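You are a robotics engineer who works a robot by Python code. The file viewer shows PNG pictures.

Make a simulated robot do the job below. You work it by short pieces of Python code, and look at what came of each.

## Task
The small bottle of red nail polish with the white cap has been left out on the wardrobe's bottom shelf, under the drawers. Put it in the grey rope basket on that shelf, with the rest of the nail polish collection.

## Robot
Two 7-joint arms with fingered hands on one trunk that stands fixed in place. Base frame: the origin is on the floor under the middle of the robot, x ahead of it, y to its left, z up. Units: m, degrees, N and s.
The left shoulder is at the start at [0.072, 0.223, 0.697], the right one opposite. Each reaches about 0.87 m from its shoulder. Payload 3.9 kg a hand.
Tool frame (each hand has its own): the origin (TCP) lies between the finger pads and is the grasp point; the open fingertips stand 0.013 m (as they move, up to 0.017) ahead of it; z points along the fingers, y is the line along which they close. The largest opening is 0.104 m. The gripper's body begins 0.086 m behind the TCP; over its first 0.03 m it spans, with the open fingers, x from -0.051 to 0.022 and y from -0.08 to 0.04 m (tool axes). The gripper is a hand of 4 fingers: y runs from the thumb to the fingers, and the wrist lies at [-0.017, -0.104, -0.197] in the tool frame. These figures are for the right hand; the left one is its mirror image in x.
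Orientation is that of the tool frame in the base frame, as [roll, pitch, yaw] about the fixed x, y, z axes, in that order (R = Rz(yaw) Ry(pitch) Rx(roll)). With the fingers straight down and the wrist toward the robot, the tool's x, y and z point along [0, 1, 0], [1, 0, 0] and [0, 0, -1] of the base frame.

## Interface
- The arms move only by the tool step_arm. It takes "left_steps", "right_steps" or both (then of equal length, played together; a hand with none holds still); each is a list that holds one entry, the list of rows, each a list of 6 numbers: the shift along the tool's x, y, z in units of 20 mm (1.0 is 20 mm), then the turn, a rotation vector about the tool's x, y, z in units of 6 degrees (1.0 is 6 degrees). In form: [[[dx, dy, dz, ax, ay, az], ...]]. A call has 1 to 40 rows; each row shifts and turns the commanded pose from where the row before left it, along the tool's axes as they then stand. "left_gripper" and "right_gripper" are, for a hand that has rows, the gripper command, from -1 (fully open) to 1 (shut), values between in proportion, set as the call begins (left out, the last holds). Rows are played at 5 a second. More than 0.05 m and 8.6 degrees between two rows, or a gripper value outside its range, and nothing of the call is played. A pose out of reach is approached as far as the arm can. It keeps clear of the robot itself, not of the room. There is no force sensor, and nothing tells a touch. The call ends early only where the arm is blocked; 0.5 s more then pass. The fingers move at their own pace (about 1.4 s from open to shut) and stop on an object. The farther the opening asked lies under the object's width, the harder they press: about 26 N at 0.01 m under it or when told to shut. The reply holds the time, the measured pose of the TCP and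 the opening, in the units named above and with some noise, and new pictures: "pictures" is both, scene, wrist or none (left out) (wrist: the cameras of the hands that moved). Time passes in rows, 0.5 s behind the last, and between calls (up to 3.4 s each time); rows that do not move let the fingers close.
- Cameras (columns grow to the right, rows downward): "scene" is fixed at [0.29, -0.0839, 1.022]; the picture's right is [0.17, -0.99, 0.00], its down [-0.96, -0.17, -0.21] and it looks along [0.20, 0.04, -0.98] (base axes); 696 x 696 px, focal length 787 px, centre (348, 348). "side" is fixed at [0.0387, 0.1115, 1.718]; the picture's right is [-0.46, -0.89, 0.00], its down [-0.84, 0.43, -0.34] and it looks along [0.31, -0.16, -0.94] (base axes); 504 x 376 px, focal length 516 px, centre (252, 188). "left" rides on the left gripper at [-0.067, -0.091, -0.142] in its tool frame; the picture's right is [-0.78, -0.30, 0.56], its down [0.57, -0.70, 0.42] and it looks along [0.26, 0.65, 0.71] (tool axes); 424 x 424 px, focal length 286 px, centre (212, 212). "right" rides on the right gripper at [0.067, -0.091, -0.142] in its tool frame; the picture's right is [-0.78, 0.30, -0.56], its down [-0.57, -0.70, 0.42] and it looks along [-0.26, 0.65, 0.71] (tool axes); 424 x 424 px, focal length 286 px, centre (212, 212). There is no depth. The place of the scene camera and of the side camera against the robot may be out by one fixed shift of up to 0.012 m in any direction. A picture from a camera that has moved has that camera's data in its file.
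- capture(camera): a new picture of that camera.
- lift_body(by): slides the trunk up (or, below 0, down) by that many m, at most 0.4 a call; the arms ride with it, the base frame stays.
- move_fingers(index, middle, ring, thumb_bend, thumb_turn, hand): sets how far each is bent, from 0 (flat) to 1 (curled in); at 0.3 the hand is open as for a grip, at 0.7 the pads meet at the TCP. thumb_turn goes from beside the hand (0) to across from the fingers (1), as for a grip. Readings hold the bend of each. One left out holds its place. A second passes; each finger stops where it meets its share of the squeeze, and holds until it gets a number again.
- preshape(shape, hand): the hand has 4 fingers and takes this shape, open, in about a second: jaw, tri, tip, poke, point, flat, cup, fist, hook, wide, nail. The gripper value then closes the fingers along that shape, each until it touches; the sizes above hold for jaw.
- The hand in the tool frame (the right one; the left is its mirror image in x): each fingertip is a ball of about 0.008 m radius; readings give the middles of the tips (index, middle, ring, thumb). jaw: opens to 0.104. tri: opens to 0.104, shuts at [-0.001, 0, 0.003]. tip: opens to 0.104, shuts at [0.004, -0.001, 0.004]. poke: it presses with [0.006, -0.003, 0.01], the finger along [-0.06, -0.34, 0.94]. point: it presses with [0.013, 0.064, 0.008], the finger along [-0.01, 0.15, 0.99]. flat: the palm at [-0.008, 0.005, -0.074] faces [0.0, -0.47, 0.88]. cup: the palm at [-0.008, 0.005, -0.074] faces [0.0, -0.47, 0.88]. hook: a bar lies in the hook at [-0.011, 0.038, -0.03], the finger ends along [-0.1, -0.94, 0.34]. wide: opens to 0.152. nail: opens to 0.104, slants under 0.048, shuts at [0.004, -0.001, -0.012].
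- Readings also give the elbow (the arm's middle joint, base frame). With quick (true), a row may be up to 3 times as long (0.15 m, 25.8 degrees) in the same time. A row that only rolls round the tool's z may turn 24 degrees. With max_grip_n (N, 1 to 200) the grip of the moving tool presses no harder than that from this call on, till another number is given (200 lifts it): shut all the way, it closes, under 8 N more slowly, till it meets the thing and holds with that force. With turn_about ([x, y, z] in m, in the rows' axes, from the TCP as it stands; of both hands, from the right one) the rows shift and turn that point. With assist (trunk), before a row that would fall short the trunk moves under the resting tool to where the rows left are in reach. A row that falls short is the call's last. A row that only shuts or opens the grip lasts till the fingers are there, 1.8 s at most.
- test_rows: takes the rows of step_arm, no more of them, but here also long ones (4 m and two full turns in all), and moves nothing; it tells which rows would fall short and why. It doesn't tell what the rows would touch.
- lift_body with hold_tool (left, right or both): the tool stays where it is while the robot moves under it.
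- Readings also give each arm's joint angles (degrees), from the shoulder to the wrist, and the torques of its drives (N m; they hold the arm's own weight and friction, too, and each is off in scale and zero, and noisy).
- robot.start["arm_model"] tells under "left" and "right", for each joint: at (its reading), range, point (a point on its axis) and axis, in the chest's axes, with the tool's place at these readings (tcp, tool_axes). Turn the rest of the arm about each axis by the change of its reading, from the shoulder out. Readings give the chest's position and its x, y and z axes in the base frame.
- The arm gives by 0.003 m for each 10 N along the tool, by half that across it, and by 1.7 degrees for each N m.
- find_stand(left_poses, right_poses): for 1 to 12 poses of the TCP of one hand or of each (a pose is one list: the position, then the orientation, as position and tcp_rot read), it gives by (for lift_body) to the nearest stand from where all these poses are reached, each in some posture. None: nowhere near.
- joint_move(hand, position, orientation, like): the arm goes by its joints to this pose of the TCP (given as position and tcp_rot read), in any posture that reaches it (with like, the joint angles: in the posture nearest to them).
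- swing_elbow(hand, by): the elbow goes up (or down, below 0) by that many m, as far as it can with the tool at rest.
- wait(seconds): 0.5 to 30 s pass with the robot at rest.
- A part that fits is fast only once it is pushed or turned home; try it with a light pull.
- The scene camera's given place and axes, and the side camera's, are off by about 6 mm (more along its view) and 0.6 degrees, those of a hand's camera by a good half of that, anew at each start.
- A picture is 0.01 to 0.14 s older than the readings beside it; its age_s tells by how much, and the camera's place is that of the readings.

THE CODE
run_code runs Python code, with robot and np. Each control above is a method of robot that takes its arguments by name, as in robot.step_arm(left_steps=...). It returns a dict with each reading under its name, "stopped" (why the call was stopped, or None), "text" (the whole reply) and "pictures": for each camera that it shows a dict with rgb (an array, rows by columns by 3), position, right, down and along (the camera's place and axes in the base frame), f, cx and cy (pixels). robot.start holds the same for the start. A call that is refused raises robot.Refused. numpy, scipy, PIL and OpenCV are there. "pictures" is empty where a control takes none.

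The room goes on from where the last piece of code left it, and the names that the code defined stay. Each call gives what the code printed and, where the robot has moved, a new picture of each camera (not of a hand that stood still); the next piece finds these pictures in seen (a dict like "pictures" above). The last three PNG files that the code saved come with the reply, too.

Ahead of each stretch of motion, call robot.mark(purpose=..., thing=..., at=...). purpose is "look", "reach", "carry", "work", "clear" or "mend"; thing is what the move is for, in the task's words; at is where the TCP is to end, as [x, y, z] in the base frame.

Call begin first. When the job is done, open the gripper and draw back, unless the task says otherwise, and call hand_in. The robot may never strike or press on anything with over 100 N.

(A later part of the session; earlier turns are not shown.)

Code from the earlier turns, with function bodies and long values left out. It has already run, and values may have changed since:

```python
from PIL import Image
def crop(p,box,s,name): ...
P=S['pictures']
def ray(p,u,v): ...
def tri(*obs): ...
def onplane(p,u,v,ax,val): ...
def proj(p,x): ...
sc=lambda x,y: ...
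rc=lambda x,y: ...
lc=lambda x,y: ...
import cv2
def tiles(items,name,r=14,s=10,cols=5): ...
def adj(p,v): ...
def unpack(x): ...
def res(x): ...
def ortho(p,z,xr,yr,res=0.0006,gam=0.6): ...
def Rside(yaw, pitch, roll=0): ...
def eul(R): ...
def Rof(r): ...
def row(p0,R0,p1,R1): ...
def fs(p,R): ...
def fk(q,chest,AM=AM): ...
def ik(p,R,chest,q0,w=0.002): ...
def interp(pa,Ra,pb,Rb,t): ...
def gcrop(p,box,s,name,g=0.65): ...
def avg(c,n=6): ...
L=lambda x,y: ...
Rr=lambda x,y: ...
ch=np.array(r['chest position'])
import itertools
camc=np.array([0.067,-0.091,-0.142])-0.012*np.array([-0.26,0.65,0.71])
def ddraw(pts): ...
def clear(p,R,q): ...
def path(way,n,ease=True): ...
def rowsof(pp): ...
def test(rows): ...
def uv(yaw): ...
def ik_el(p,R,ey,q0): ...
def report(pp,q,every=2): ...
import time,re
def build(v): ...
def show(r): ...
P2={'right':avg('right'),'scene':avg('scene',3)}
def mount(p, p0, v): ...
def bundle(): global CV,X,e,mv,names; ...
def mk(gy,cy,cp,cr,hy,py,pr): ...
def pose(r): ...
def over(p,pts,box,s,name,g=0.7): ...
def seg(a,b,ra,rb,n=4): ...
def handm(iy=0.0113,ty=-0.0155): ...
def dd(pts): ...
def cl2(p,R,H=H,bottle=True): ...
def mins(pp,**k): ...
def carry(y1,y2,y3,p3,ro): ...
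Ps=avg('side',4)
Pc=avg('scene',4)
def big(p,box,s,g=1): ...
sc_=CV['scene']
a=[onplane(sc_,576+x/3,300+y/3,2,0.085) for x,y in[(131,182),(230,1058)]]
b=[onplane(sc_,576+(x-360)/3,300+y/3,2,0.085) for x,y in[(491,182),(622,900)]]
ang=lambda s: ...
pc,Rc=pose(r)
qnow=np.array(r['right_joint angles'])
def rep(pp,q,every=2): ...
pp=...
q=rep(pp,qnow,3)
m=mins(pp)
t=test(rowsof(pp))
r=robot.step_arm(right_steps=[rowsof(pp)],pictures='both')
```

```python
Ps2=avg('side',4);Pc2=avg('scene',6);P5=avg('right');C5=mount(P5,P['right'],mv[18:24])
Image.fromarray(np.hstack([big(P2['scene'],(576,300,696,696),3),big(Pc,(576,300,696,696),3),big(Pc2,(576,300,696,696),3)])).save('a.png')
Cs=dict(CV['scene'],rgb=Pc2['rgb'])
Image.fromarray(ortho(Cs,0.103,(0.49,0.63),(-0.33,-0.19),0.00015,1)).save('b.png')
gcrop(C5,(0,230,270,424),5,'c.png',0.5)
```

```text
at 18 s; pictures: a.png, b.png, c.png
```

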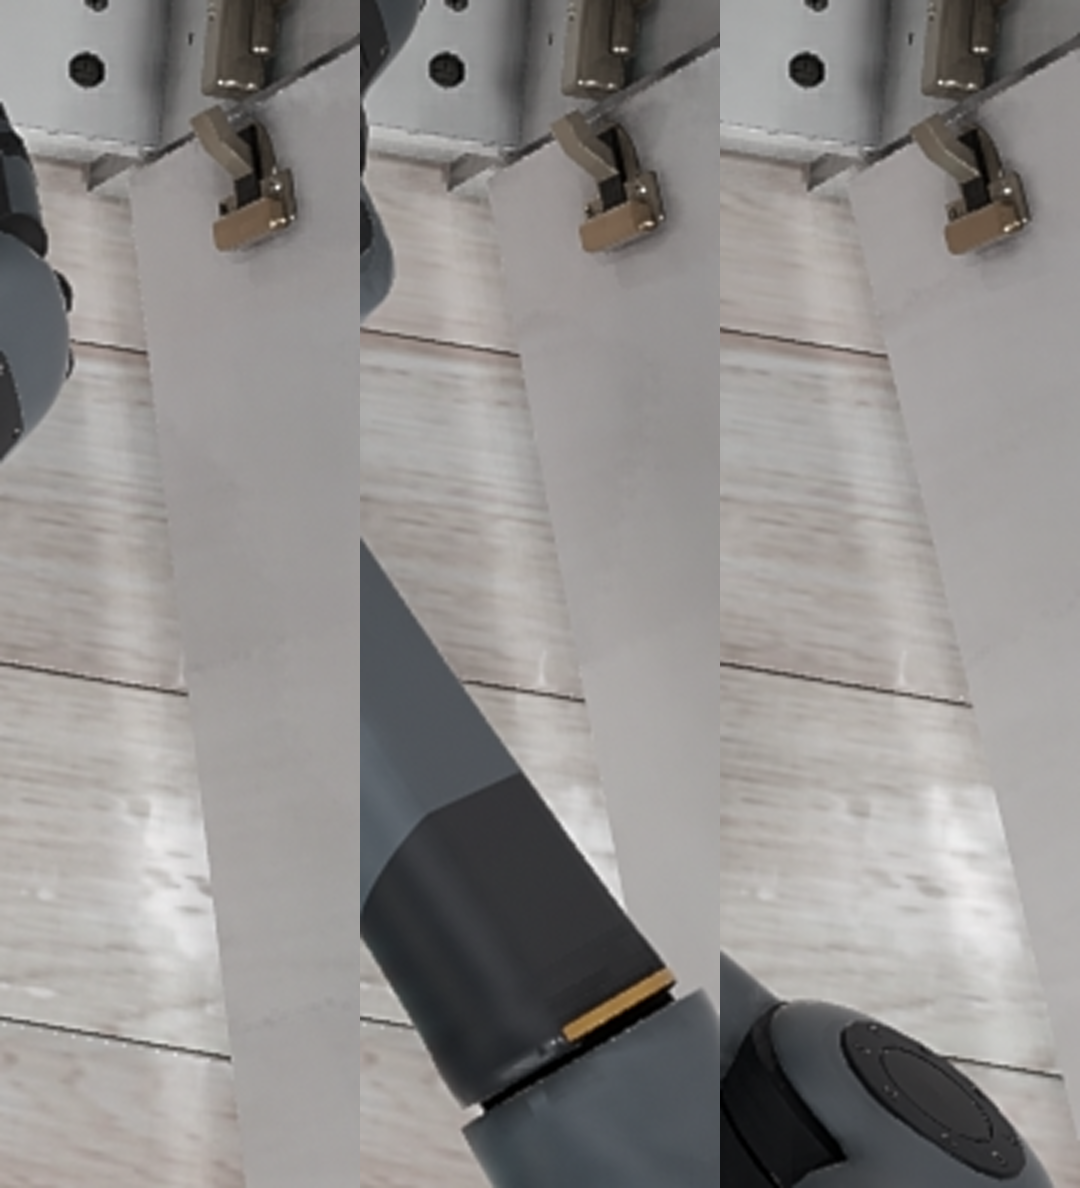

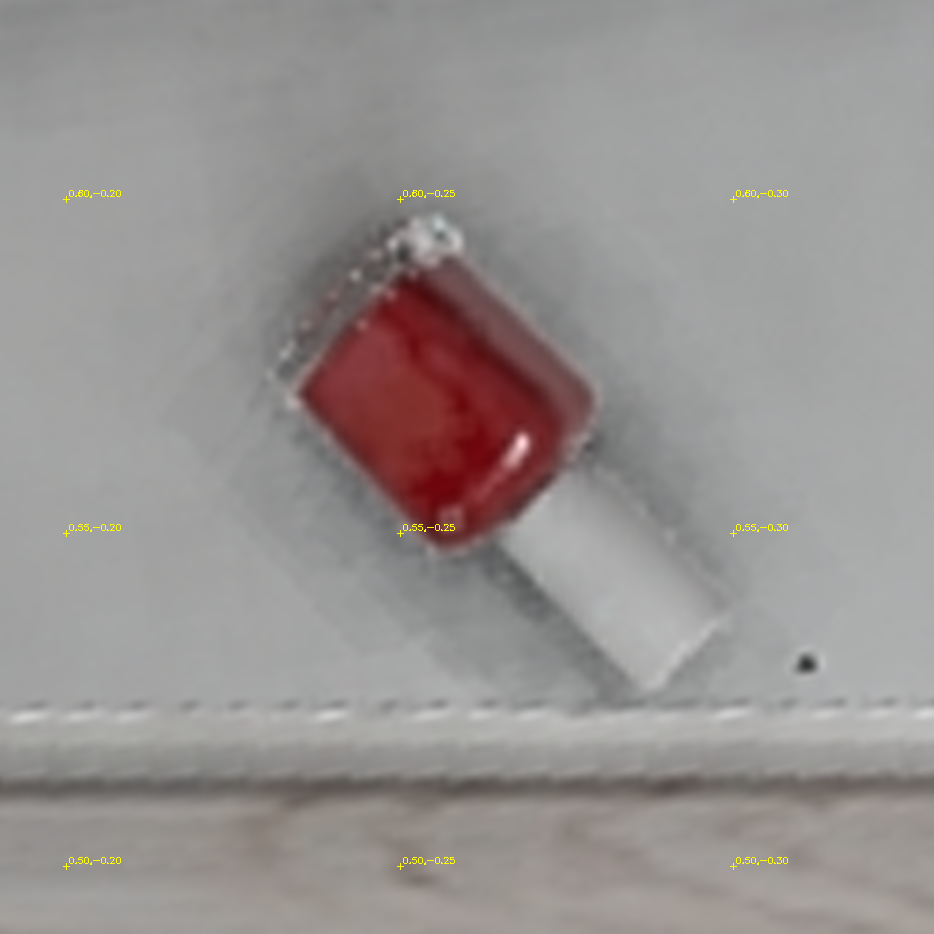

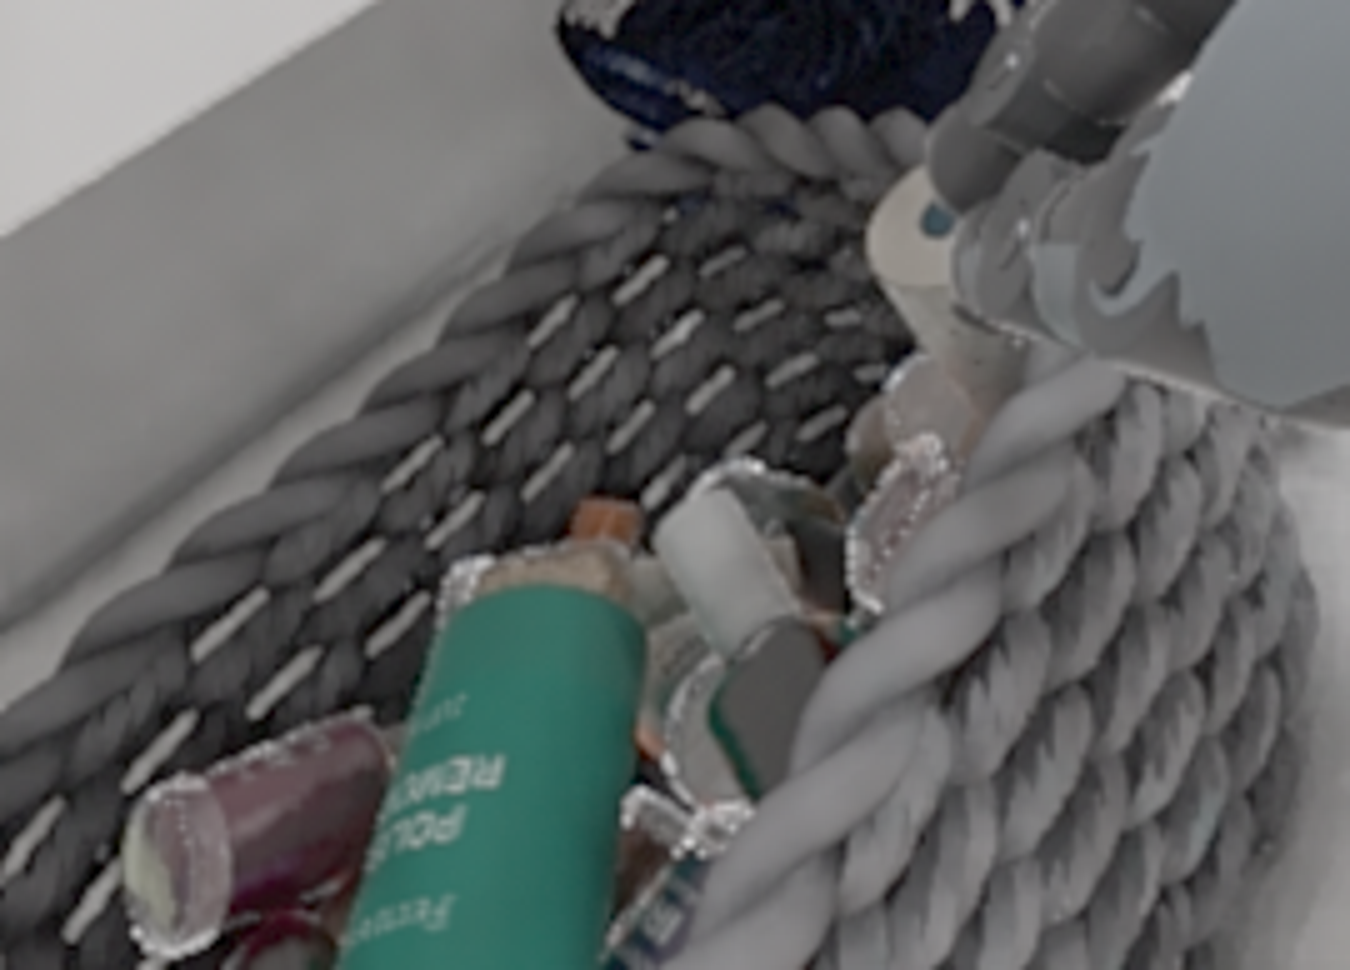

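```python
b=[onplane(sc_,576+(x-720)/3,300+y/3,2,0.085) for x,y in[(851,182),(1062,1075)]];print('door',ang(b))
Ll=lambda x,y:(CV['l1'],234+x/7,50+y/7);R1=lambda x,y:(CV['r1'],x/7,y/7);R5=lambda x,y:(C5,x/5,230+y/5)
for n,o in[('tan',[Ll(931,262),R1(642,665),R5(937,218)]),('greycap top',[Ll(585,482),R1(482,520),R5(688,512)]),('greycap base',[Ll(638,598),R1(362,608),R5(765,640)]),('orange',[R1(575,440),R5(605,503)]),('purple bottom',[R1(105,75),R5(160,870)]),('text',[Ll(428,680),R1(142,347),R5(500,772)]),('dkgreen c1',[Ll(590,655),R5(712,700)]),('dkgreen c2',[Ll(680,605),R5(792,622)]),('pink top',[Ll(840,455),R5(930,440)]),('dark top',[Ll(585,415),R5(745,465)]),('brown',[Ll(730,410),R5(866,430)]),('grey2',[Ll(810,390),R5(925,400)]),('green end',[Ll(440,545),R5(545,590)]),('clear btl',[Ll(565,680),R5(700,740)]),('beige',[R1(430,320),R5(470,580)])]:
    print(n,tri(*o))
print('rim',[onplane(C5,x/5,230+y/5,2,0.205)[:2].round(3).tolist() for x,y in[(30,720),(230,530),(420,380),(560,220),(700,140),(860,130),(1050,410),(940,570),(850,700),(730,890)]])
print('bottle',[onplane(CV['side'],u,v,2,0.103).tolist() for u,v in[(275.5,172.5)]])
Image.fromarray(ortho(dict(CV['side'],rgb=Ps2['rgb']),0.103,(0.49,0.63),(-0.33,-0.19),0.0002,1)).save('a.png')
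Image.fromarray(ortho(C5,0.175,(0.56,0.82),(-0.16,0.13),0.0003,0.5)).save('b.png')
```

```text
door 18.950733749851047
tan (array([ 0.6348, -0.0913,  0.2319]), [0.0007, 0.0003, 0.001])
greycap top (array([ 0.6896, -0.0328,  0.1851]), [0.0007, 0.0004, 0.0009])
greycap base (array([ 0.6652, -0.0266,  0.1675]), [0.0008, 0.0002, 0.0008])
orange (array([ 0.7393, -0.0243,  0.1723]), [0.0024, 0.0024])
purple bottom (array([0.7244, 0.0756, 0.1859]), [0.0001, 0.0001])
text (array([0.6642, 0.0218, 0.1901]), [0.0003, 0.0002, 0.0004])
dkgreen c1 (array([ 0.6568, -0.0109,  0.1724]), [0.0008, 0.0008])
dkgreen c2 (array([ 0.644 , -0.0289,  0.1824]), [0.0002, 0.0002])
pink top (array([ 0.6506, -0.0723,  0.1836]), [0.0003, 0.0003])
dark top (array([ 0.7608, -0.0602,  0.1342]), [0.0006, 0.0006])
brown (array([ 0.7184, -0.0805,  0.1455]), [0.0011, 0.0011])
grey2 (array([ 0.7001, -0.092 ,  0.1531]), [0.0007, 0.0007])
green end (array([ 0.6996, -0.0015,  0.1885]), [0.0012, 0.0012])
clear btl (array([ 0.6667, -0.0056,  0.1593]), [0.0009, 0.0009])
beige (array([0.729 , 0.0063, 0.185 ]), [0.0001, 0.0001])
rim [[0.773, 0.083], [0.785, 0.037], [0.784, -0.013], [0.81, -0.066], [0.794, -0.107], [0.734, -0.127], [0.606, -0.079], [0.599, -0.045], [0.595, -0.022], [0.588, 0.006]]
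bottle [[0.5706, -0.2567, 0.103]]
at 18 s; pictures: a.png, b.png
```

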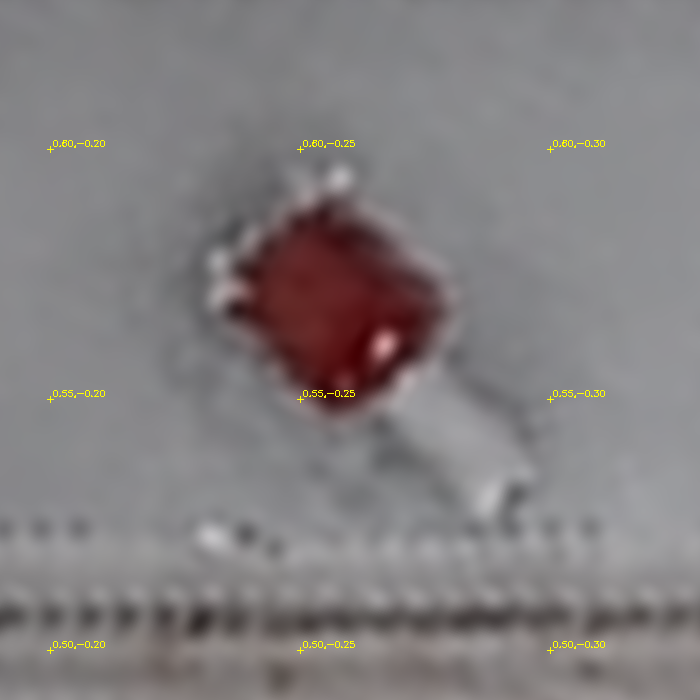

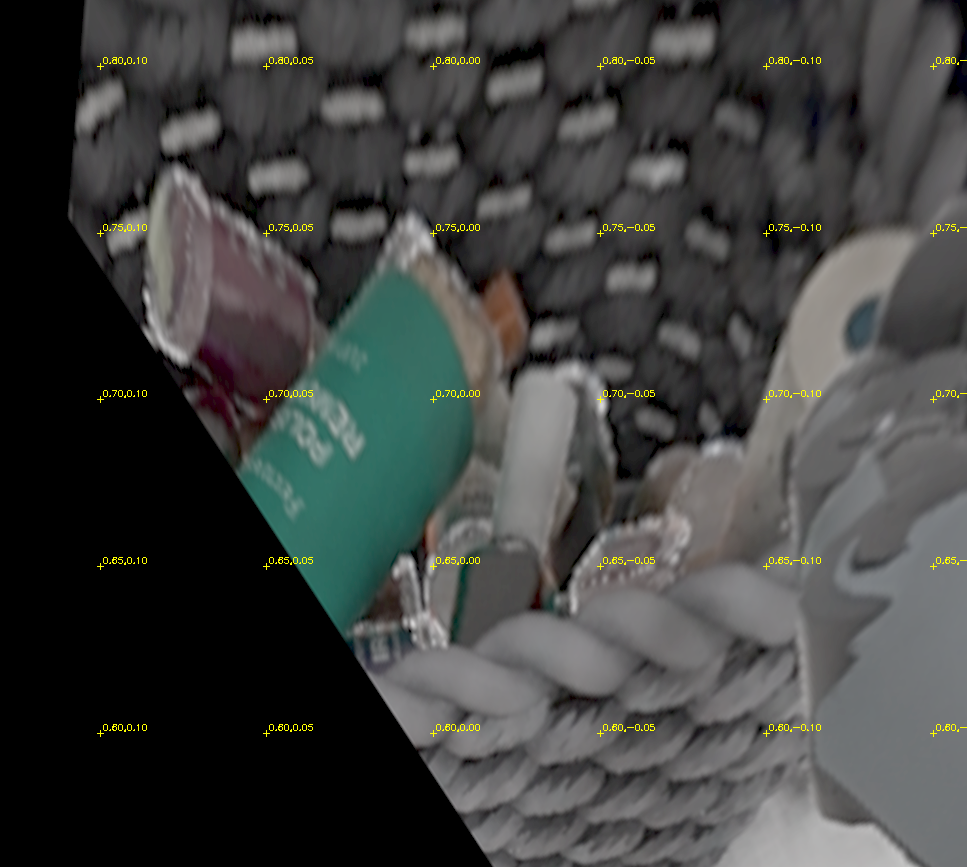

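```python
pc,Rc=pose(r);qnow=np.array(r['right_joint angles'])
def basecl(q):
    pts=fk(q,ch)[2];W=fk(q,ch)[0]+fk(q,ch)[1]@[-0.017,-0.104,-0.197]
    a=np.array([pts[3]+(pts[4]-pts[3])*t for t in np.linspace(0,1,4)]+[pts[4]+(W-pts[4])*t for t in np.linspace(0,1,8)])
    d=np.maximum(np.abs(a[:,:2])-[0.24,0.21],0);return np.hypot(np.linalg.norm(d,axis=1),np.maximum(a[:,2]-0.255,0)).min()
def doorcl(pts):
    n=np.array([-np.sin(np.radians(19)),np.cos(np.radians(19))]);return ((pts[:,:2]-[0.5133,-0.3748])@n)
for n,q in[('now',qnow),('plain end (swung)',[4,16,-51,96,-68,-74,155]),('plain row9',[-3,27,-45,106,-61,-67,156]),('grasp1',[-3.0,17.6,-20.8,93.6,-19.9,-44.5,99.4]),('pre1',[-27.6,17.7,-23.3,123.6,-30.8,-54.9,102.3]),('low start',[-0.4,-0.5,-1.1,143.8,-1.1,-106.4,0.2]),('bump',[6.0,40.8,-41.7,95.1,-16.7,-48.3,128.0])]:
    print(n,round(basecl(np.array(q,float)),3),doorcl(fk(np.array(q,float),ch)[2][3:4]).round(3))
def handtri(gap):
    H=[];y=gap/2+0.008;d=y-0.0113;dt=0.0155-y
    for x,xt in((0.012,0.009),(-0.011,-0.011)):
        H+=seg([xt,y,0.004],[x,0.032+d*0.75,-0.01],0.009,0.011,3)+seg([x,0.032+d*0.75,-0.01],[x,0.046+d*0.35,-0.033],0.011,0.012,3)+seg([x,0.046+d*0.35,-0.033],[x,0.035,-0.078],0.012,0.014)
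    x,xt=-0.035,-0.03
    H+=seg([x,0.035,-0.078],[x,0.028,-0.028],0.014,0.012)+seg([x,0.028,-0.028],[xt,0.002,-0.028],0.012,0.011,3)+seg([xt,0.002,-0.028],[xt,-0.005,-0.054],0.011,0.008,3)
    H+=seg([0,-y,0.002],[0,-0.034+dt*0.7,-0.018],0.009,0.012,3)+seg([0,-0.034+dt*0.7,-0.018],[0,-0.042+dt*0.3,-0.05],0.012,0.016,3)+seg([0,-0.042+dt*0.3,-0.05],[0,-0.035,-0.1],0.016,0.022)
    for x in(-0.031,-0.013,0.004):H+=seg([x,0.02,-0.088],[x,-0.04,-0.125],0.02,0.02)
    H+=seg([-0.017,-0.055,-0.132],[-0.017,-0.104,-0.197],0.036,0.048)
    H+=[np.r_[camc,0.024]]+seg(camc,[0.015,-0.085,-0.165],0.014,0.014)
    return np.array(H)
def jpath(qa,qb,H,bottle,n=9):
    for t in np.linspace(0,1,n):
        q=qa+(qb-qa)*t;p,R,pts=fk(q,ch);h=p+H[:,:3]@R.T
        print(' ',p.round(3),'el',pts[3].round(2),'base',round(basecl(q),3),'door',round((doorcl(h)-H[:,3]).min(),3),'ymin',round((h[:,1]-H[:,3]).min(),3),'zmin',round((h[:,2]-H[:,3]).min(),3),{k:v for k,v in cl2(p,R,H,bottle).items() if 'green' not in k})
Rg=Rside(43,70)
for pre in([0.555,-0.258,0.16],[0.535,-0.258,0.155]):
    qp=ik_el(np.array(pre),Rg,-0.345,np.array([0,30,-30,95,-20,-60,110.]));print(pre,qp.round(0));jpath(qnow,qp,handtri(0.104),False)
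```

```text
now 0.045 [0.166]
plain end (swung) 0.023 [0.221]
plain row9 0.047 [0.179]
grasp1 0.061 [0.21]
pre1 0.075 [0.26]
low start 0.054 [0.281]
bump 0.121 [0.107]
[0.555, -0.258, 0.16] [ -1.  27. -26. 103. -10. -65.  90.]
  [ 0.545 -0.065  0.281] el [ 0.16 -0.32  0.34] base 0.045 door 0.203 ymin -0.146 zmin 0.256 {'drawer': 14, 'h_rim': 70, 'h_tan': 68}
  [ 0.557 -0.091  0.26 ] el [ 0.16 -0.32  0.34] base 0.046 door 0.175 ymin -0.17 zmin 0.236 {'drawer': 22, 'h_rim': 51, 'h_tan': 60}
  [ 0.564 -0.116  0.239] el [ 0.15 -0.32  0.34] base 0.048 door 0.149 ymin -0.194 zmin 0.215 {'drawer': 28, 'h_rim': 40, 'h_tan': 60}
  [ 0.568 -0.141  0.22 ] el [ 0.14 -0.33  0.33] base 0.052 door 0.124 ymin -0.218 zmin 0.198 {'drawer': 37, 'h_rim': 39, 'h_tan': 62}
  [ 0.569 -0.165  0.203] el [ 0.13 -0.33  0.33] base 0.059 door 0.1 ymin -0.242 zmin 0.182 {'drawer': 33, 'h_rim': 48, 'h_tan': 69}
  [ 0.568 -0.189  0.188] el [ 0.12 -0.33  0.33] base 0.067 door 0.078 ymin -0.265 zmin 0.17 {'drawer': 24, 'h_rim': 63, 'h_tan': 84}
  [ 0.565 -0.212  0.176] el [ 0.11 -0.34  0.33] base 0.075 door 0.057 ymin -0.289 zmin 0.161 {'drawer': 20, 'h_rim': 80, 'h_tan': 103}
  [ 0.56  -0.235  0.167] el [ 0.1  -0.34  0.33] base 0.086 door 0.037 ymin -0.313 zmin 0.152 {'drawer': 21, 'h_rim': 100, 'h_tan': 125}
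  [ 0.555 -0.258  0.16 ] el [ 0.09 -0.35  0.33] base 0.099 door 0.018 ymin -0.338 zmin 0.143 {'drawer': 24, 'h_rim': 122, 'h_tan': 146}
[0.535, -0.258, 0.155] [ -4.  27. -26. 105. -12. -64.  90.]
  [ 0.545 -0.065  0.281] el [ 0.16 -0.32  0.34] base 0.045 door 0.203 ymin -0.146 zmin 0.256 {'drawer': 14, 'h_rim': 70, 'h_tan': 68}
  [ 0.554 -0.09   0.259] el [ 0.15 -0.32  0.34] base 0.046 door 0.177 ymin -0.17 zmin 0.235 {'drawer': 24, 'h_rim': 52, 'h_tan': 60}
  [ 0.559 -0.115  0.238] el [ 0.14 -0.33  0.33] base 0.047 door 0.151 ymin -0.193 zmin 0.214 {'drawer': 31, 'h_rim': 44, 'h_tan': 61}
  [ 0.561 -0.14   0.218] el [ 0.13 -0.33  0.33] base 0.051 door 0.128 ymin -0.217 zmin 0.196 {'drawer': 42, 'h_rim': 46, 'h_tan': 70}
  [ 0.559 -0.164  0.2  ] el [ 0.12 -0.33  0.33] base 0.056 door 0.105 ymin -0.241 zmin 0.18 {'drawer': 43, 'h_rim': 57, 'h_tan': 79}
  [ 0.555 -0.187  0.185] el [ 0.11 -0.34  0.33] base 0.061 door 0.083 ymin -0.264 zmin 0.167 {'drawer': 37, 'h_rim': 74, 'h_tan': 95}
  [ 0.55  -0.211  0.172] el [ 0.1  -0.34  0.33] base 0.069 door 0.063 ymin -0.288 zmin 0.157 {'drawer': 36, 'h_rim': 93, 'h_tan': 115}
  [ 0.543 -0.234  0.162] el [ 0.09 -0.34  0.33] base 0.081 door 0.043 ymin -0.313 zmin 0.147 {'drawer': 39, 'h_rim': 114, 'h_tan': 139}
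  [ 0.535 -0.258  0.155] el [ 0.07 -0.34  0.33] base 0.094 door 0.024 ymin -0.338 zmin 0.138 {'drawer': 45, 'h_rim': 138, 'h_tan': 158}
at 18 s; pictures: none, as the robot has not moved
```

```python
Rg=Rside(43,70);pre=np.array([0.553,-0.256,0.155])
qp=ik_el(pre,Rg,-0.345,np.array([0,30,-30,95,-20,-60,110.]));print(qp.round(1))
print('hinge',[onplane(sc_,644,325,2,z).tolist() for z in(0.17,0.2)])
robot.mark(purpose='mend',thing='red nail polish that slipped onto the shelf',at=[0.571,-0.256,0.11])
r=robot.preshape(shape='tri',hand='right');show(r)
r=robot.joint_move(hand='right',position=pre.tolist(),orientation=eul(Rg),like=qp.tolist());show(r)
P6=avg('right');C6=mount(P6,P['right'],mv[18:24])
tp,tR=pose(r);ft=[tp+tR@np.array(f) for f in r['right_fingertips']]
over(C6,[[0.571,-0.256,0.103],[0.571,-0.256,0.117],[0.532,-0.293,0.103],ft[0],ft[1],ft[3]],(100,170,300,400),4,'a.png')
```

```text
[ -0.8  27.4 -26.4 102.3 -10.8 -64.5  90.9]
hinge [[0.5374, -0.3707, 0.17], [0.5286, -0.3605, 0.2]]
None {'time': 19.3, 'right_position': [0.5457, -0.0639, 0.2813], 'right_tcp_rot': [150.8, -62.0, 46.4], 'right_finger_gap': 0.0968, 'right_shape': 'tri', 'right_bend': [0.33, 0.32, 0.95, 0.33, 0.98], 'right_fingertips': [[0.012, 0.055, 0.0044], [-0.0114, 0.0558, 0.0044], [-0.0293, -0.0074, -0.0547], [0.0006, -0.0555, 0.0018]], 'right_joint angles': [15.4, 25.4, -63.7, 98.2, -54.8, -85.8, 161.5], 'right_joint torques': [8.72, -0.91, 4.24, 6.87, -1.36, -0.2, -0.04], 'right_elbow': [0.1633, -0.3167, 0.3399], 'chest position': [-0.0008, 0.0005, 0.5951]}
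None {'time': 21.3, 'right_position': [0.5528, -0.2558, 0.1556], 'right_tcp_rot': [179.9, -20.0, 43.0], 'right_finger_gap': 0.0956, 'right_shape': 'tri', 'right_bend': [0.33, 0.3, 0.95, 0.36, 0.98], 'right_fingertips': [[0.012, 0.055, 0.0044], [-0.0109, 0.0597, 0.0035], [-0.0293, -0.0074, -0.0547], [0.0001, -0.0599, 0.0007]], 'right_joint angles': [-1.3, 26.3, -25.5, 102.3, -11.5, -64.3, 89.9], 'right_joint torques': [8.15, 3.09, 3.74, 7.76, -1.46, 0.34, 0.02], 'right_elbow': [0.0889, -0.3393, 0.3318], 'chest position': [0.0002, 0.001, 0.5969]}
at 22 s; pictures: scene, right, side, a.png
```

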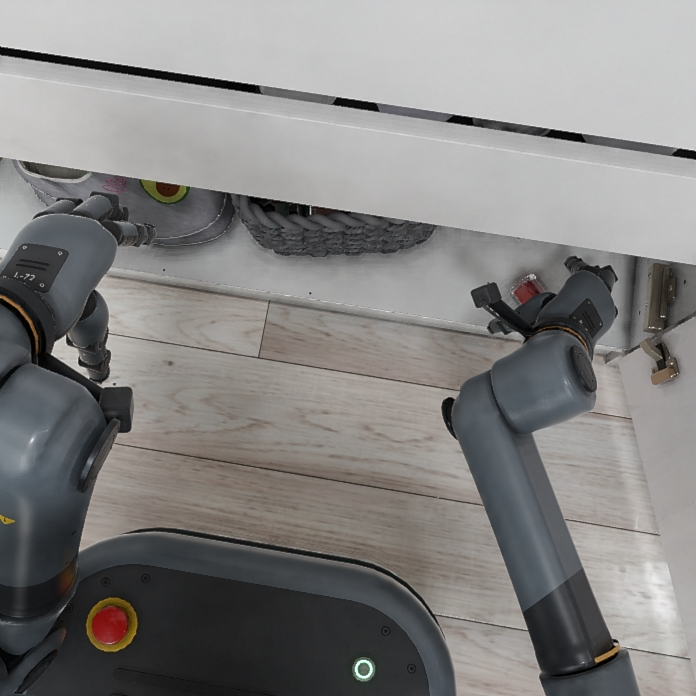

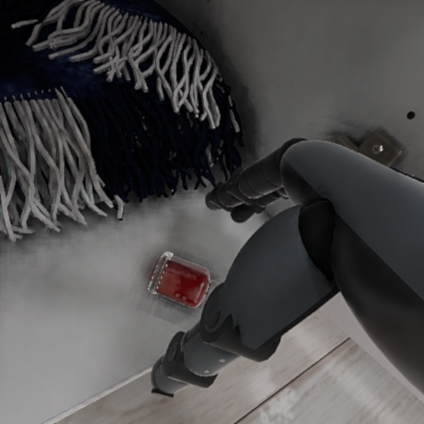

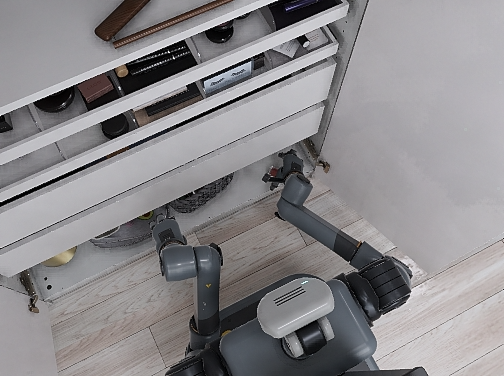

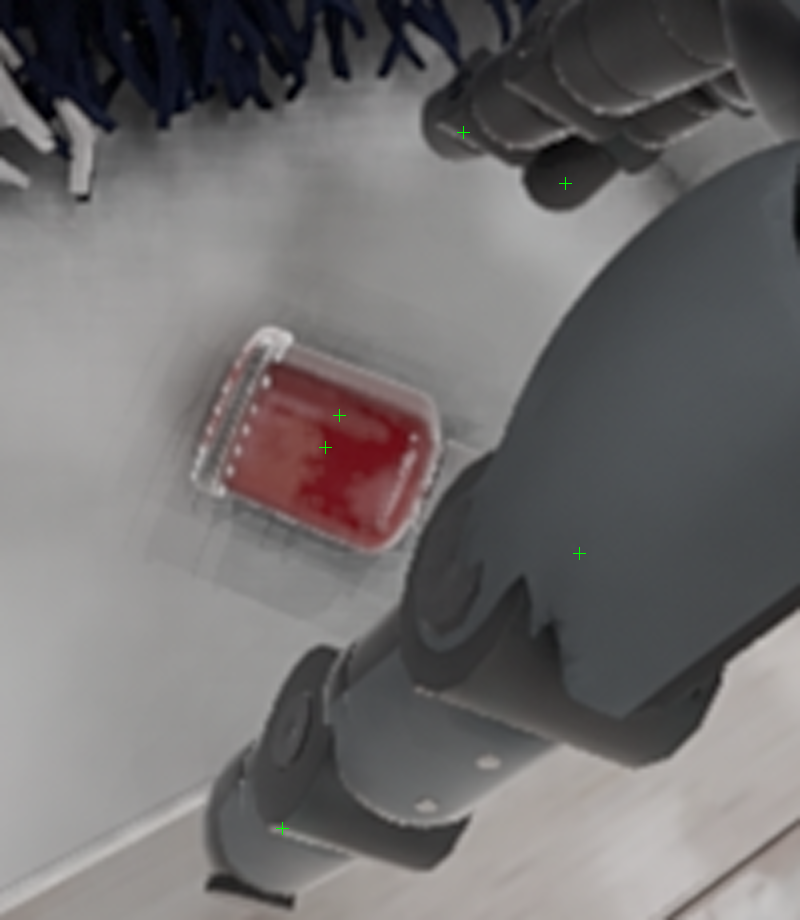

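```python
pc,Rc=pose(r);qnow=np.array(r['right_joint angles'])
G=np.array([0.572,-0.2555,0.1085])
pp=path([(pc,Rc),(G,Rg)],4);rep(pp,qnow);t=test(rowsof(pp));print(t);assert t.startswith('every')
robot.mark(purpose='mend',thing='red nail polish that slipped onto the shelf',at=G.tolist())
r=robot.step_arm(right_steps=[rowsof(pp)],right_gripper=-0.15);show(r)
P7=avg('right');C7=mount(P7,P['right'],mv[18:24])
tp,tR=pose(r);ft=[tp+tR@np.array(f) for f in r['right_fingertips']];print(np.round(ft,4))
over(C7,[[0.571,-0.256,0.103],[0.571,-0.256,0.117],ft[0],ft[1],ft[3]],(120,190,280,370),5,'a.png')
```

```text
0 [ 0.553 -0.256  0.156] [ -1.  26. -26. 102. -12. -65.  90.] 0.0 el [ 0.09  -0.34   0.331]
2 [ 0.562 -0.256  0.132] [  1.  25. -26.  96. -12. -61.  91.] 0.0 el [ 0.099 -0.334  0.33 ]
4 [ 0.572 -0.256  0.108] [  2.  24. -27.  90. -14. -57.  93.] 0.0 el [ 0.109 -0.328  0.328]
every row is in reach
None {'time': 24.9, 'right_position': [0.5733, -0.2548, 0.1069], 'right_tcp_rot': [179.8, -20.0, 43.1], 'right_finger_gap': 0.0637, 'right_shape': 'tri', 'right_bend': [0.44, 0.46, 0.95, 0.46, 1.0], 'right_fingertips': [[0.0108, 0.041, 0.0041], [-0.0114, 0.0394, 0.0042], [-0.0293, -0.0074, -0.0547], [0.0, -0.038, 0.0027]], 'right_joint angles': [2.2, 23.4, -26.8, 89.9, -14.1, -56.7, 92.6], 'right_joint torques': [8.85, 2.57, 4.01, 7.73, -1.41, 0.37, 0.03], 'right_elbow': [0.1083, -0.326, 0.3249], "right joints allow a turn about the tool's z of": [140.0, -360.0], 'chest position': [0.0002, 0.001, 0.5969]}
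[[ 0.6097 -0.2769  0.1069]
 [ 0.5934 -0.2899  0.0992]
 [ 0.5344 -0.2808  0.1483]
 [ 0.548  -0.2264  0.1042]]
at 25 s; pictures: scene, right, side, a.png
```

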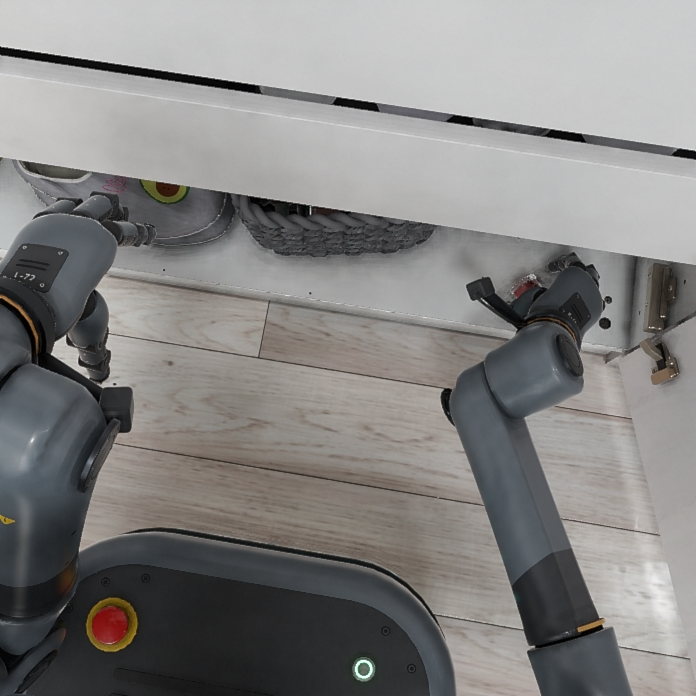

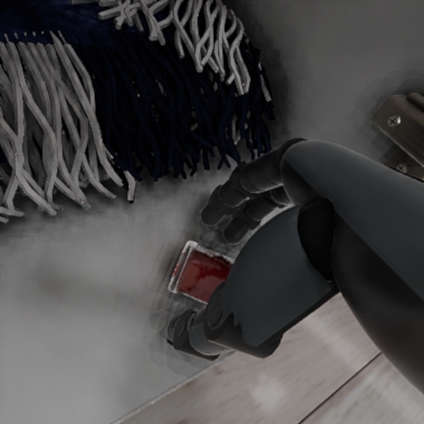

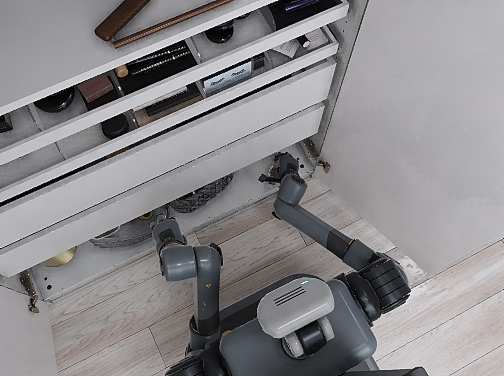

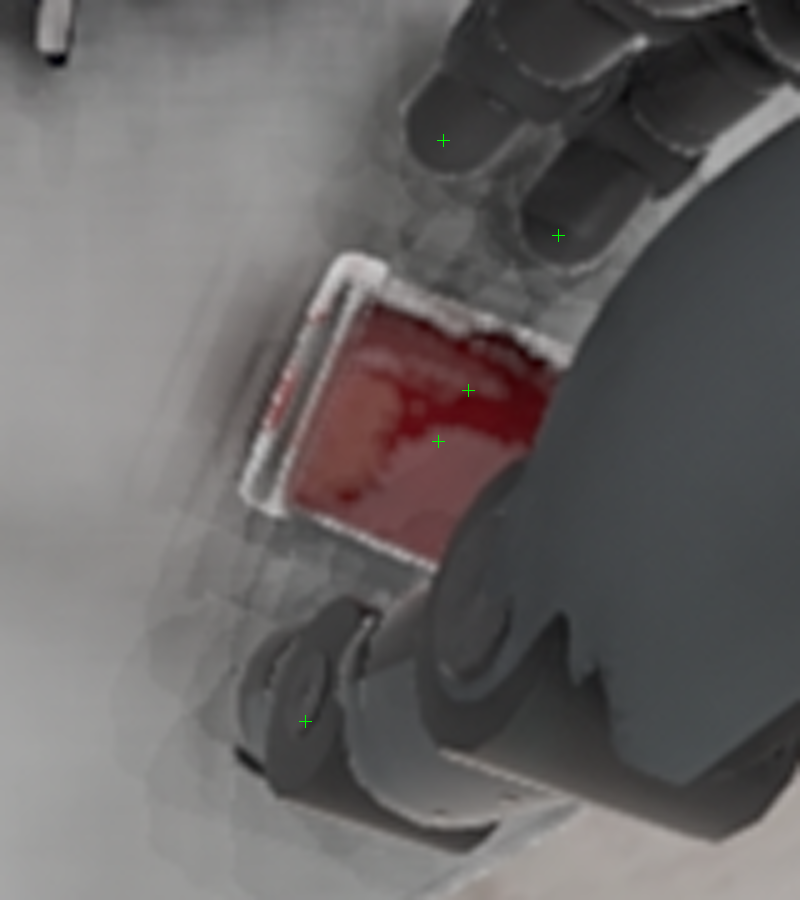

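```python
r=robot.step_arm(right_steps=[[[0,0,0,0,0,0]]],right_gripper=1,max_grip_n=15);show(r)
P8=avg('right');C8=mount(P8,P['right'],mv[18:24])
tp,tR=pose(r);ft=[tp+tR@np.array(f) for f in r['right_fingertips']];print(np.round(ft,4))
over(C8,[[0.571,-0.256,0.103],[0.571,-0.256,0.117],ft[0],ft[1],ft[3]],(120,190,280,370),5,'a.png')
```

```text
None {'time': 27.2, 'right_position': [0.5729, -0.2548, 0.1067], 'right_tcp_rot': [179.7, -19.9, 43.0], 'right_finger_gap': 0.0262, 'right_shape': 'tri', 'right_bend': [0.61, 0.61, 0.98, 0.6, 1.0], 'right_fingertips': [[0.0089, 0.0193, 0.0042], [-0.0111, 0.0192, 0.0036], [-0.0289, -0.0066, -0.0596], [-0.0002, -0.0226, 0.0025]], 'right_joint angles': [2.2, 23.4, -26.8, 90.0, -14.1, -56.7, 92.7], 'right_joint torques': [9.56, 2.46, 3.92, 7.77, -1.41, 0.44, 0.02], 'right_elbow': [0.1063, -0.3266, 0.328], "right joints allow a turn about the tool's z of": [140.0, -360.0], 'chest position': [0.0002, 0.001, 0.5968]}
[[ 0.5932 -0.2623  0.1059]
 [ 0.5792 -0.2752  0.0996]
 [ 0.5335 -0.2821  0.1529]
 [ 0.558  -0.2378  0.1042]]
at 27 s; pictures: scene, right, side, a.png
```

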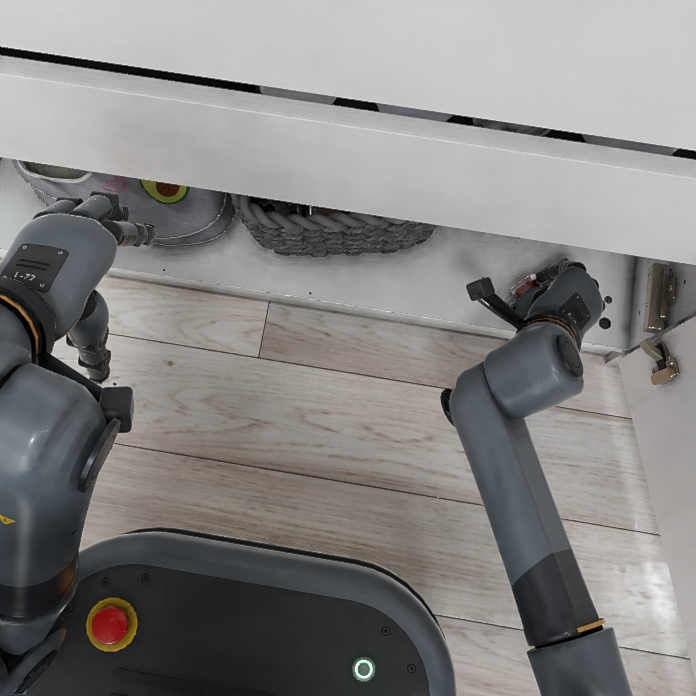

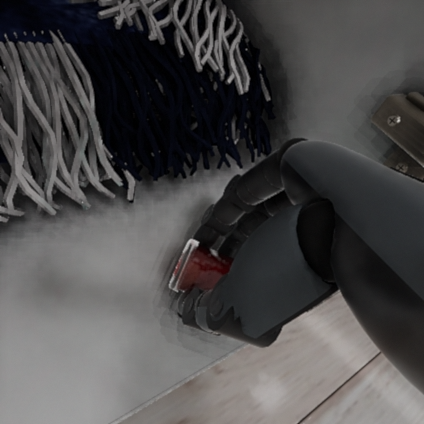

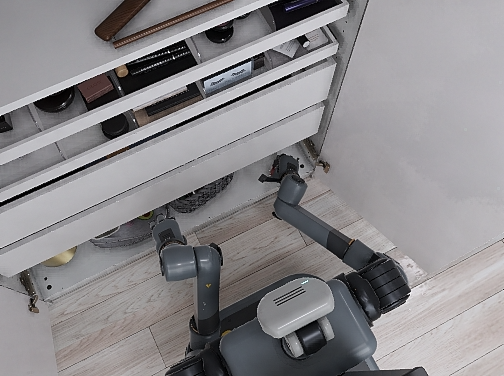

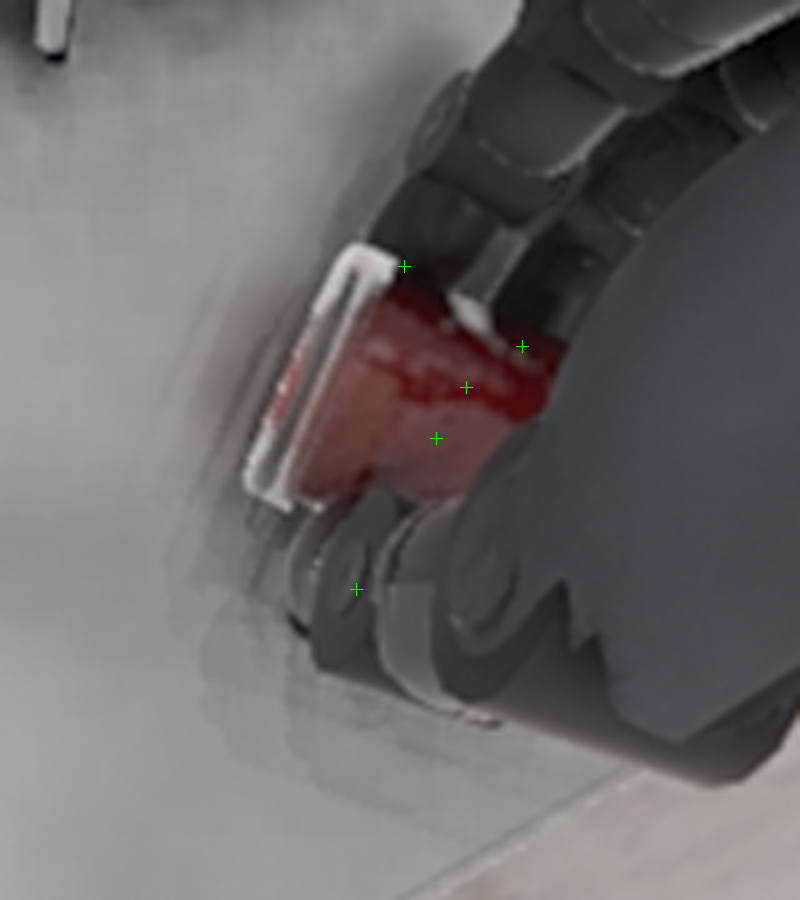

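```python
pc,Rc=pose(r);qnow=np.array(r['right_joint angles'])
bc=np.array([0.5722,-0.2565,0.103]);ax=uv(43);lat=uv(133)
Bw=[np.r_[bc+ax*a+lat*b+[0,0,c],0.004] for a in(-0.016,0,0.017) for b in(-0.0105,0.0105) for c in(-0.0105,0.0105)]+[np.r_[bc+ax*a,0.0085] for a in(-0.028,-0.038,-0.047)]
Bt=np.array([np.r_[Rc.T@(b[:3]-pc),b[3]] for b in Bw]);com_t=Rc.T@(bc-0.003*ax-pc);cap_t=Rc.T@(bc-0.053*ax-pc)
rim=[(0.77,0.09),(0.72,0.115),(0.65,0.108),(0.60,0.095),(0.578,0.06),(0.585,0.01),(0.597,-0.035),(0.605,-0.08),(0.622,-0.115),(0.66,-0.127),(0.734,-0.127),(0.79,-0.107),(0.80,-0.066),(0.784,0.0),(0.77,0.09)]
O={'rim':np.array(sum([seg([*a,z],[*b,z],0.013,0.013,6) for a,b in zip(rim[:-1],rim[1:]) for z in(0.197,0.18,0.16,0.14)],[])),
'tan':np.array(seg([0.6345,-0.0915,0.218],[0.645,-0.085,0.17],0.022,0.021)),
'pile':np.array(seg([0.615,0.06,0.185],[0.69,0.008,0.17],0.022,0.021,8)+seg([0.665,-0.027,0.163],[0.688,-0.033,0.18],0.009,0.009)+[[0.645,-0.02,0.165,0.018],[0.625,-0.012,0.16,0.016],[0.645,-0.058,0.168,0.017],[0.72,-0.005,0.17,0.017],[0.739,-0.024,0.165,0.008],[0.69,-0.05,0.15,0.016],[0.68,-0.085,0.15,0.016],[0.72,0.065,0.175,0.018]])}
Hc=handtri(0.026);Ho=handtri(0.046)
res_=[];t0=time.time()
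for yaw,pit,ro in itertools.product((0,15,30),(25,33,41),(-20,-35,-50,-65)):
    R=Rside(yaw,pit,ro);best=[]
    for x,y in itertools.product((0.66,0.68,0.70,0.72),(-0.06,-0.045,-0.03,-0.015)):
        for z in np.arange(0.19,0.26,0.004):
            c=cl2(np.array([x,y,z]),R,Ho)
            if c['drawer']<12:break
            if min(c['h_rim'],c['h_tan'],c['h_pile'])>=5 and min(c['b_rim'],c['b_tan'],c['b_pile'])>=1:
                best.append((round((np.array([x,y,z])+R@com_t)[2],3),x,y,round(z,3),c));break
    if best:
        b=min(best,key=lambda a:a[0]);p=np.array(b[1:4])
        q=ik_el(p,R,-0.26,np.array([25,15,-55,65,-60,-70,150.]))
        res_.append((b[0],yaw,pit,ro,b[1:4],q.round(0).tolist(),round(basecl(q),3),b[4]))
for a in sorted(res_,key=lambda a:a[0])[:18]:print(a)
print(time.time()-t0)
```

```text
(np.float64(0.21), 15, 41, -50, (0.7, -0.03, np.float64(0.214)), [32.0, 15.0, -57.0, 61.0, -56.0, -53.0, 139.0], np.float64(0.089), {'drawer': 32, 'h_rim': 15, 'b_rim': 33, 'h_tan': 5, 'b_tan': 15, 'h_pile': 5, 'b_pile': 4})
(np.float64(0.214), 0, 41, -50, (0.72, -0.045, np.float64(0.218)), [54.0, 16.0, -92.0, 55.0, -17.0, -76.0, 153.0], np.float64(0.181), {'drawer': 26, 'h_rim': 19, 'b_rim': 25, 'h_tan': 14, 'b_tan': 23, 'h_pile': 6, 'b_pile': 24})
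(np.float64(0.214), 30, 41, -50, (0.7, -0.03, np.float64(0.218)), [21.0, 12.0, -35.0, 63.0, -77.0, -24.0, 135.0], np.float64(0.057), {'drawer': 31, 'h_rim': 15, 'b_rim': 30, 'h_tan': 6, 'b_tan': 26, 'h_pile': 7, 'b_pile': 9})
(np.float64(0.215), 0, 41, -65, (0.7, -0.03, np.float64(0.218)), [51.0, 19.0, -89.0, 60.0, -29.0, -74.0, 143.0], np.float64(0.165), {'drawer': 35, 'h_rim': 17, 'b_rim': 35, 'h_tan': 15, 'b_tan': 14, 'h_pile': 5, 'b_pile': 11})
(np.float64(0.217), 0, 33, -35, (0.72, -0.03, np.float64(0.222)), [56.0, 9.0, -95.0, 47.0, -11.0, -82.0, 170.0], np.float64(0.18), {'drawer': 17, 'h_rim': 10, 'b_rim': 36, 'h_tan': 7, 'b_tan': 27, 'h_pile': 7, 'b_pile': 12})
(np.float64(0.217), 15, 33, -35, (0.72, -0.015, np.float64(0.222)), [53.0, 16.0, -91.0, 54.0, -26.0, -70.0, 169.0], np.float64(0.172), {'drawer': 17, 'h_rim': 11, 'b_rim': 33, 'h_tan': 7, 'b_tan': 38, 'h_pile': 5, 'b_pile': 8})
(np.float64(0.218), 0, 33, -50, (0.72, -0.045, np.float64(0.222)), [53.0, 13.0, -93.0, 49.0, -25.0, -78.0, 161.0], np.float64(0.168), {'drawer': 39, 'h_rim': 5, 'b_rim': 25, 'h_tan': 7, 'b_tan': 25, 'h_pile': 7, 'b_pile': 27})
(np.float64(0.219), 15, 41, -65, (0.7, -0.03, np.float64(0.222)), [25.0, 13.0, -44.0, 62.0, -75.0, -38.0, 130.0], np.float64(0.066), {'drawer': 31, 'h_rim': 15, 'b_rim': 32, 'h_tan': 12, 'b_tan': 25, 'h_pile': 6, 'b_pile': 16})
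(np.float64(0.219), 30, 41, -65, (0.7, -0.015, np.float64(0.222)), [21.0, 12.0, -27.0, 62.0, -111.0, -11.0, 152.0], np.float64(0.064), {'drawer': 31, 'h_rim': 16, 'b_rim': 45, 'h_tan': 15, 'b_tan': 40, 'h_pile': 7, 'b_pile': 14})
(np.float64(0.22), 0, 33, -65, (0.7, -0.03, np.float64(0.222)), [49.0, 16.0, -90.0, 54.0, -38.0, -76.0, 150.0], np.float64(0.151), {'drawer': 37, 'h_rim': 11, 'b_rim': 35, 'h_tan': 12, 'b_tan': 15, 'h_pile': 6, 'b_pile': 14})
(np.float64(0.222), 15, 33, -50, (0.68, -0.015, np.float64(0.226)), [30.0, 15.0, -60.0, 61.0, -65.0, -58.0, 149.0], np.float64(0.078), {'drawer': 35, 'h_rim': 7, 'b_rim': 41, 'h_tan': 11, 'b_tan': 11, 'h_pile': 7, 'b_pile': 14})
(np.float64(0.222), 30, 33, -50, (0.7, -0.03, np.float64(0.226)), [21.0, 12.0, -31.0, 60.0, -104.0, -24.0, 162.0], np.float64(0.056), {'drawer': 35, 'h_rim': 14, 'b_rim': 32, 'h_tan': 5, 'b_tan': 29, 'h_pile': 12, 'b_pile': 15})
(np.float64(0.224), 15, 33, -65, (0.7, -0.03, np.float64(0.226)), [26.0, 14.0, -45.0, 57.0, -90.0, -41.0, 147.0], np.float64(0.067), {'drawer': 33, 'h_rim': 10, 'b_rim': 32, 'h_tan': 8, 'b_tan': 26, 'h_pile': 7, 'b_pile': 19})
(np.float64(0.224), 30, 33, -65, (0.7, -0.015, np.float64(0.226)), [24.0, 15.0, -33.0, 59.0, -123.0, -21.0, 172.0], np.float64(0.08), {'drawer': 33, 'h_rim': 11, 'b_rim': 46, 'h_tan': 6, 'b_tan': 42, 'h_pile': 7, 'b_pile': 19})
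(np.float64(0.225), 30, 33, -35, (0.68, -0.015, np.float64(0.23)), [21.0, 13.0, -44.0, 67.0, -72.0, -39.0, 149.0], np.float64(0.05), {'drawer': 22, 'h_rim': 14, 'b_rim': 44, 'h_tan': 7, 'b_tan': 15, 'h_pile': 15, 'b_pile': 18})
(np.float64(0.228), 15, 25, -65, (0.7, -0.03, np.float64(0.23)), [30.0, 15.0, -51.0, 51.0, -95.0, -50.0, 161.0], np.float64(0.081), {'drawer': 36, 'h_rim': 5, 'b_rim': 33, 'h_tan': 5, 'b_tan': 27, 'h_pile': 9, 'b_pile': 23})
(np.float64(0.229), 0, 25, -35, (0.68, -0.015, np.float64(0.234)), [49.0, 8.0, -89.0, 50.0, -27.0, -89.0, 172.0], np.float64(0.142), {'drawer': 24, 'h_rim': 18, 'b_rim': 32, 'h_tan': 5, 'b_tan': 19, 'h_pile': 10, 'b_pile': 15})
(np.float64(0.229), 15, 25, -35, (0.7, -0.015, np.float64(0.234)), [45.0, 15.0, -82.0, 54.0, -43.0, -72.0, 172.0], np.float64(0.135), {'drawer': 24, 'h_rim': 13, 'b_rim': 57, 'h_tan': 5, 'b_tan': 28, 'h_pile': 12, 'b_pile': 13})
10.818140745162964
at 27 s; pictures: none, as the robot has not moved
```

```python
from scipy.optimize import minimize
def clf(p,R,H):
    h=p+H[:,:3]@R.T;b=p+Bt[:,:3]@R.T;o=[(dd(h)-H[:,3]).min()]
    for k,s in O.items():
        o.append((np.linalg.norm(h[:,None]-s[None,:,:3],axis=2)-H[:,3:4]-s[None,:,3]).min())
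        o.append((np.linalg.norm(b[:,None]-s[None,:,:3],axis=2)-Bt[:,3:4]-s[None,:,3]).min())
    return np.array(o)
for x in(0.57,0.60,0.63,0.66,0.68):
  for pit,ro in[(24,-25),(26,-40),(30,-40),(30,-55),(36,-55)]:
    R=Rside(15,pit,ro)
    b=max((clf(np.array([x,y,z]),R,Hc).min(),y,z) for y in(-0.02,-0.005) for z in np.arange(0.22,0.29,0.003))
    q=ik_el(np.array([x,b[1],b[2]]),R,-0.28,np.array([25,15,-55,65,-60,-70,150.]))
    print(x,pit,ro,np.round(b,3),q.round(0),round(basecl(q),3))
```

```text
0.57 24 -25 [ 0.026 -0.02   0.256] [ 18.  18. -64.  83. -63. -79. 160.] 0.024
0.57 26 -40 [ 0.022 -0.02   0.25 ] [ 12.  17. -56.  82. -77. -68. 150.] 0.011
0.57 30 -40 [ 0.021 -0.02   0.247] [ 11.  17. -56.  84. -73. -67. 144.] 0.014
0.57 30 -55 [ 0.02  -0.02   0.247] [  5.  16. -48.  84. -88. -53. 139.] 0.006
0.57 36 -55 [ 0.015 -0.02   0.241] [  5.  16. -49.  87. -79. -53. 129.] 0.011
0.6 24 -25 [ 0.015 -0.005  0.262] [ 34.  20. -78.  80. -46. -87. 166.] 0.081
0.6 26 -40 [ 0.014 -0.02   0.253] [ 18.  17. -59.  78. -71. -68. 151.] 0.021
0.6 30 -40 [ 0.013 -0.02   0.25 ] [ 18.  17. -58.  80. -67. -68. 146.] 0.023
0.6 30 -55 [ 0.012 -0.005  0.25 ] [ 15.  17. -54.  78. -79. -58. 140.] 0.017
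0.6 36 -55 [ 0.01  -0.005  0.247] [ 15.  17. -54.  82. -71. -57. 130.] 0.022
0.63 24 -25 [ 0.012 -0.005  0.262] [ 43.  21. -85.  76. -36. -88. 172.] 0.122
0.63 26 -40 [ 0.013 -0.005  0.256] [ 33.  20. -73.  73. -55. -77. 157.] 0.083
0.63 30 -40 [ 0.012 -0.005  0.253] [ 31.  20. -70.  75. -53. -75. 152.] 0.078
0.63 30 -55 [ 0.011 -0.005  0.25 ] [ 22.  18. -58.  73. -73. -60. 142.] 0.043
0.63 36 -55 [ 0.01  -0.005  0.247] [ 22.  18. -57.  77. -66. -58. 133.] 0.044
0.66 24 -25 [ 0.014 -0.005  0.253] [ 42.  18. -80.  68. -38. -82. 172.] 0.123
0.66 26 -40 [ 0.018 -0.005  0.25 ] [ 46.  21. -87.  68. -40. -80. 166.] 0.137
0.66 30 -40 [ 0.018 -0.005  0.247] [ 47.  22. -88.  70. -36. -79. 162.] 0.142
0.66 30 -55 [ 0.015 -0.005  0.247] [ 32.  20. -67.  67. -64. -63. 148.] 0.087
0.66 36 -55 [ 0.014 -0.005  0.241] [ 30.  19. -64.  70. -59. -60. 139.] 0.083
0.68 24 -25 [ 0.005 -0.005  0.241] [ 41.  14. -75.  60. -43. -76. 172.] 0.116
0.68 26 -40 [ 0.02  -0.005  0.247] [ 48.  19. -88.  63. -39. -77. 168.] 0.147
0.68 30 -40 [ 0.019 -0.005  0.244] [ 49.  20. -88.  66. -35. -77. 164.] 0.153
0.68 30 -55 [ 0.018 -0.005  0.244] [ 47.  23. -87.  64. -47. -71. 157.] 0.147
0.68 36 -55 [ 0.019 -0.005  0.238] [ 39.  21. -73.  66. -51. -63. 145.] 0.12
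at 27 s; pictures: none, as the robot has not moved
```

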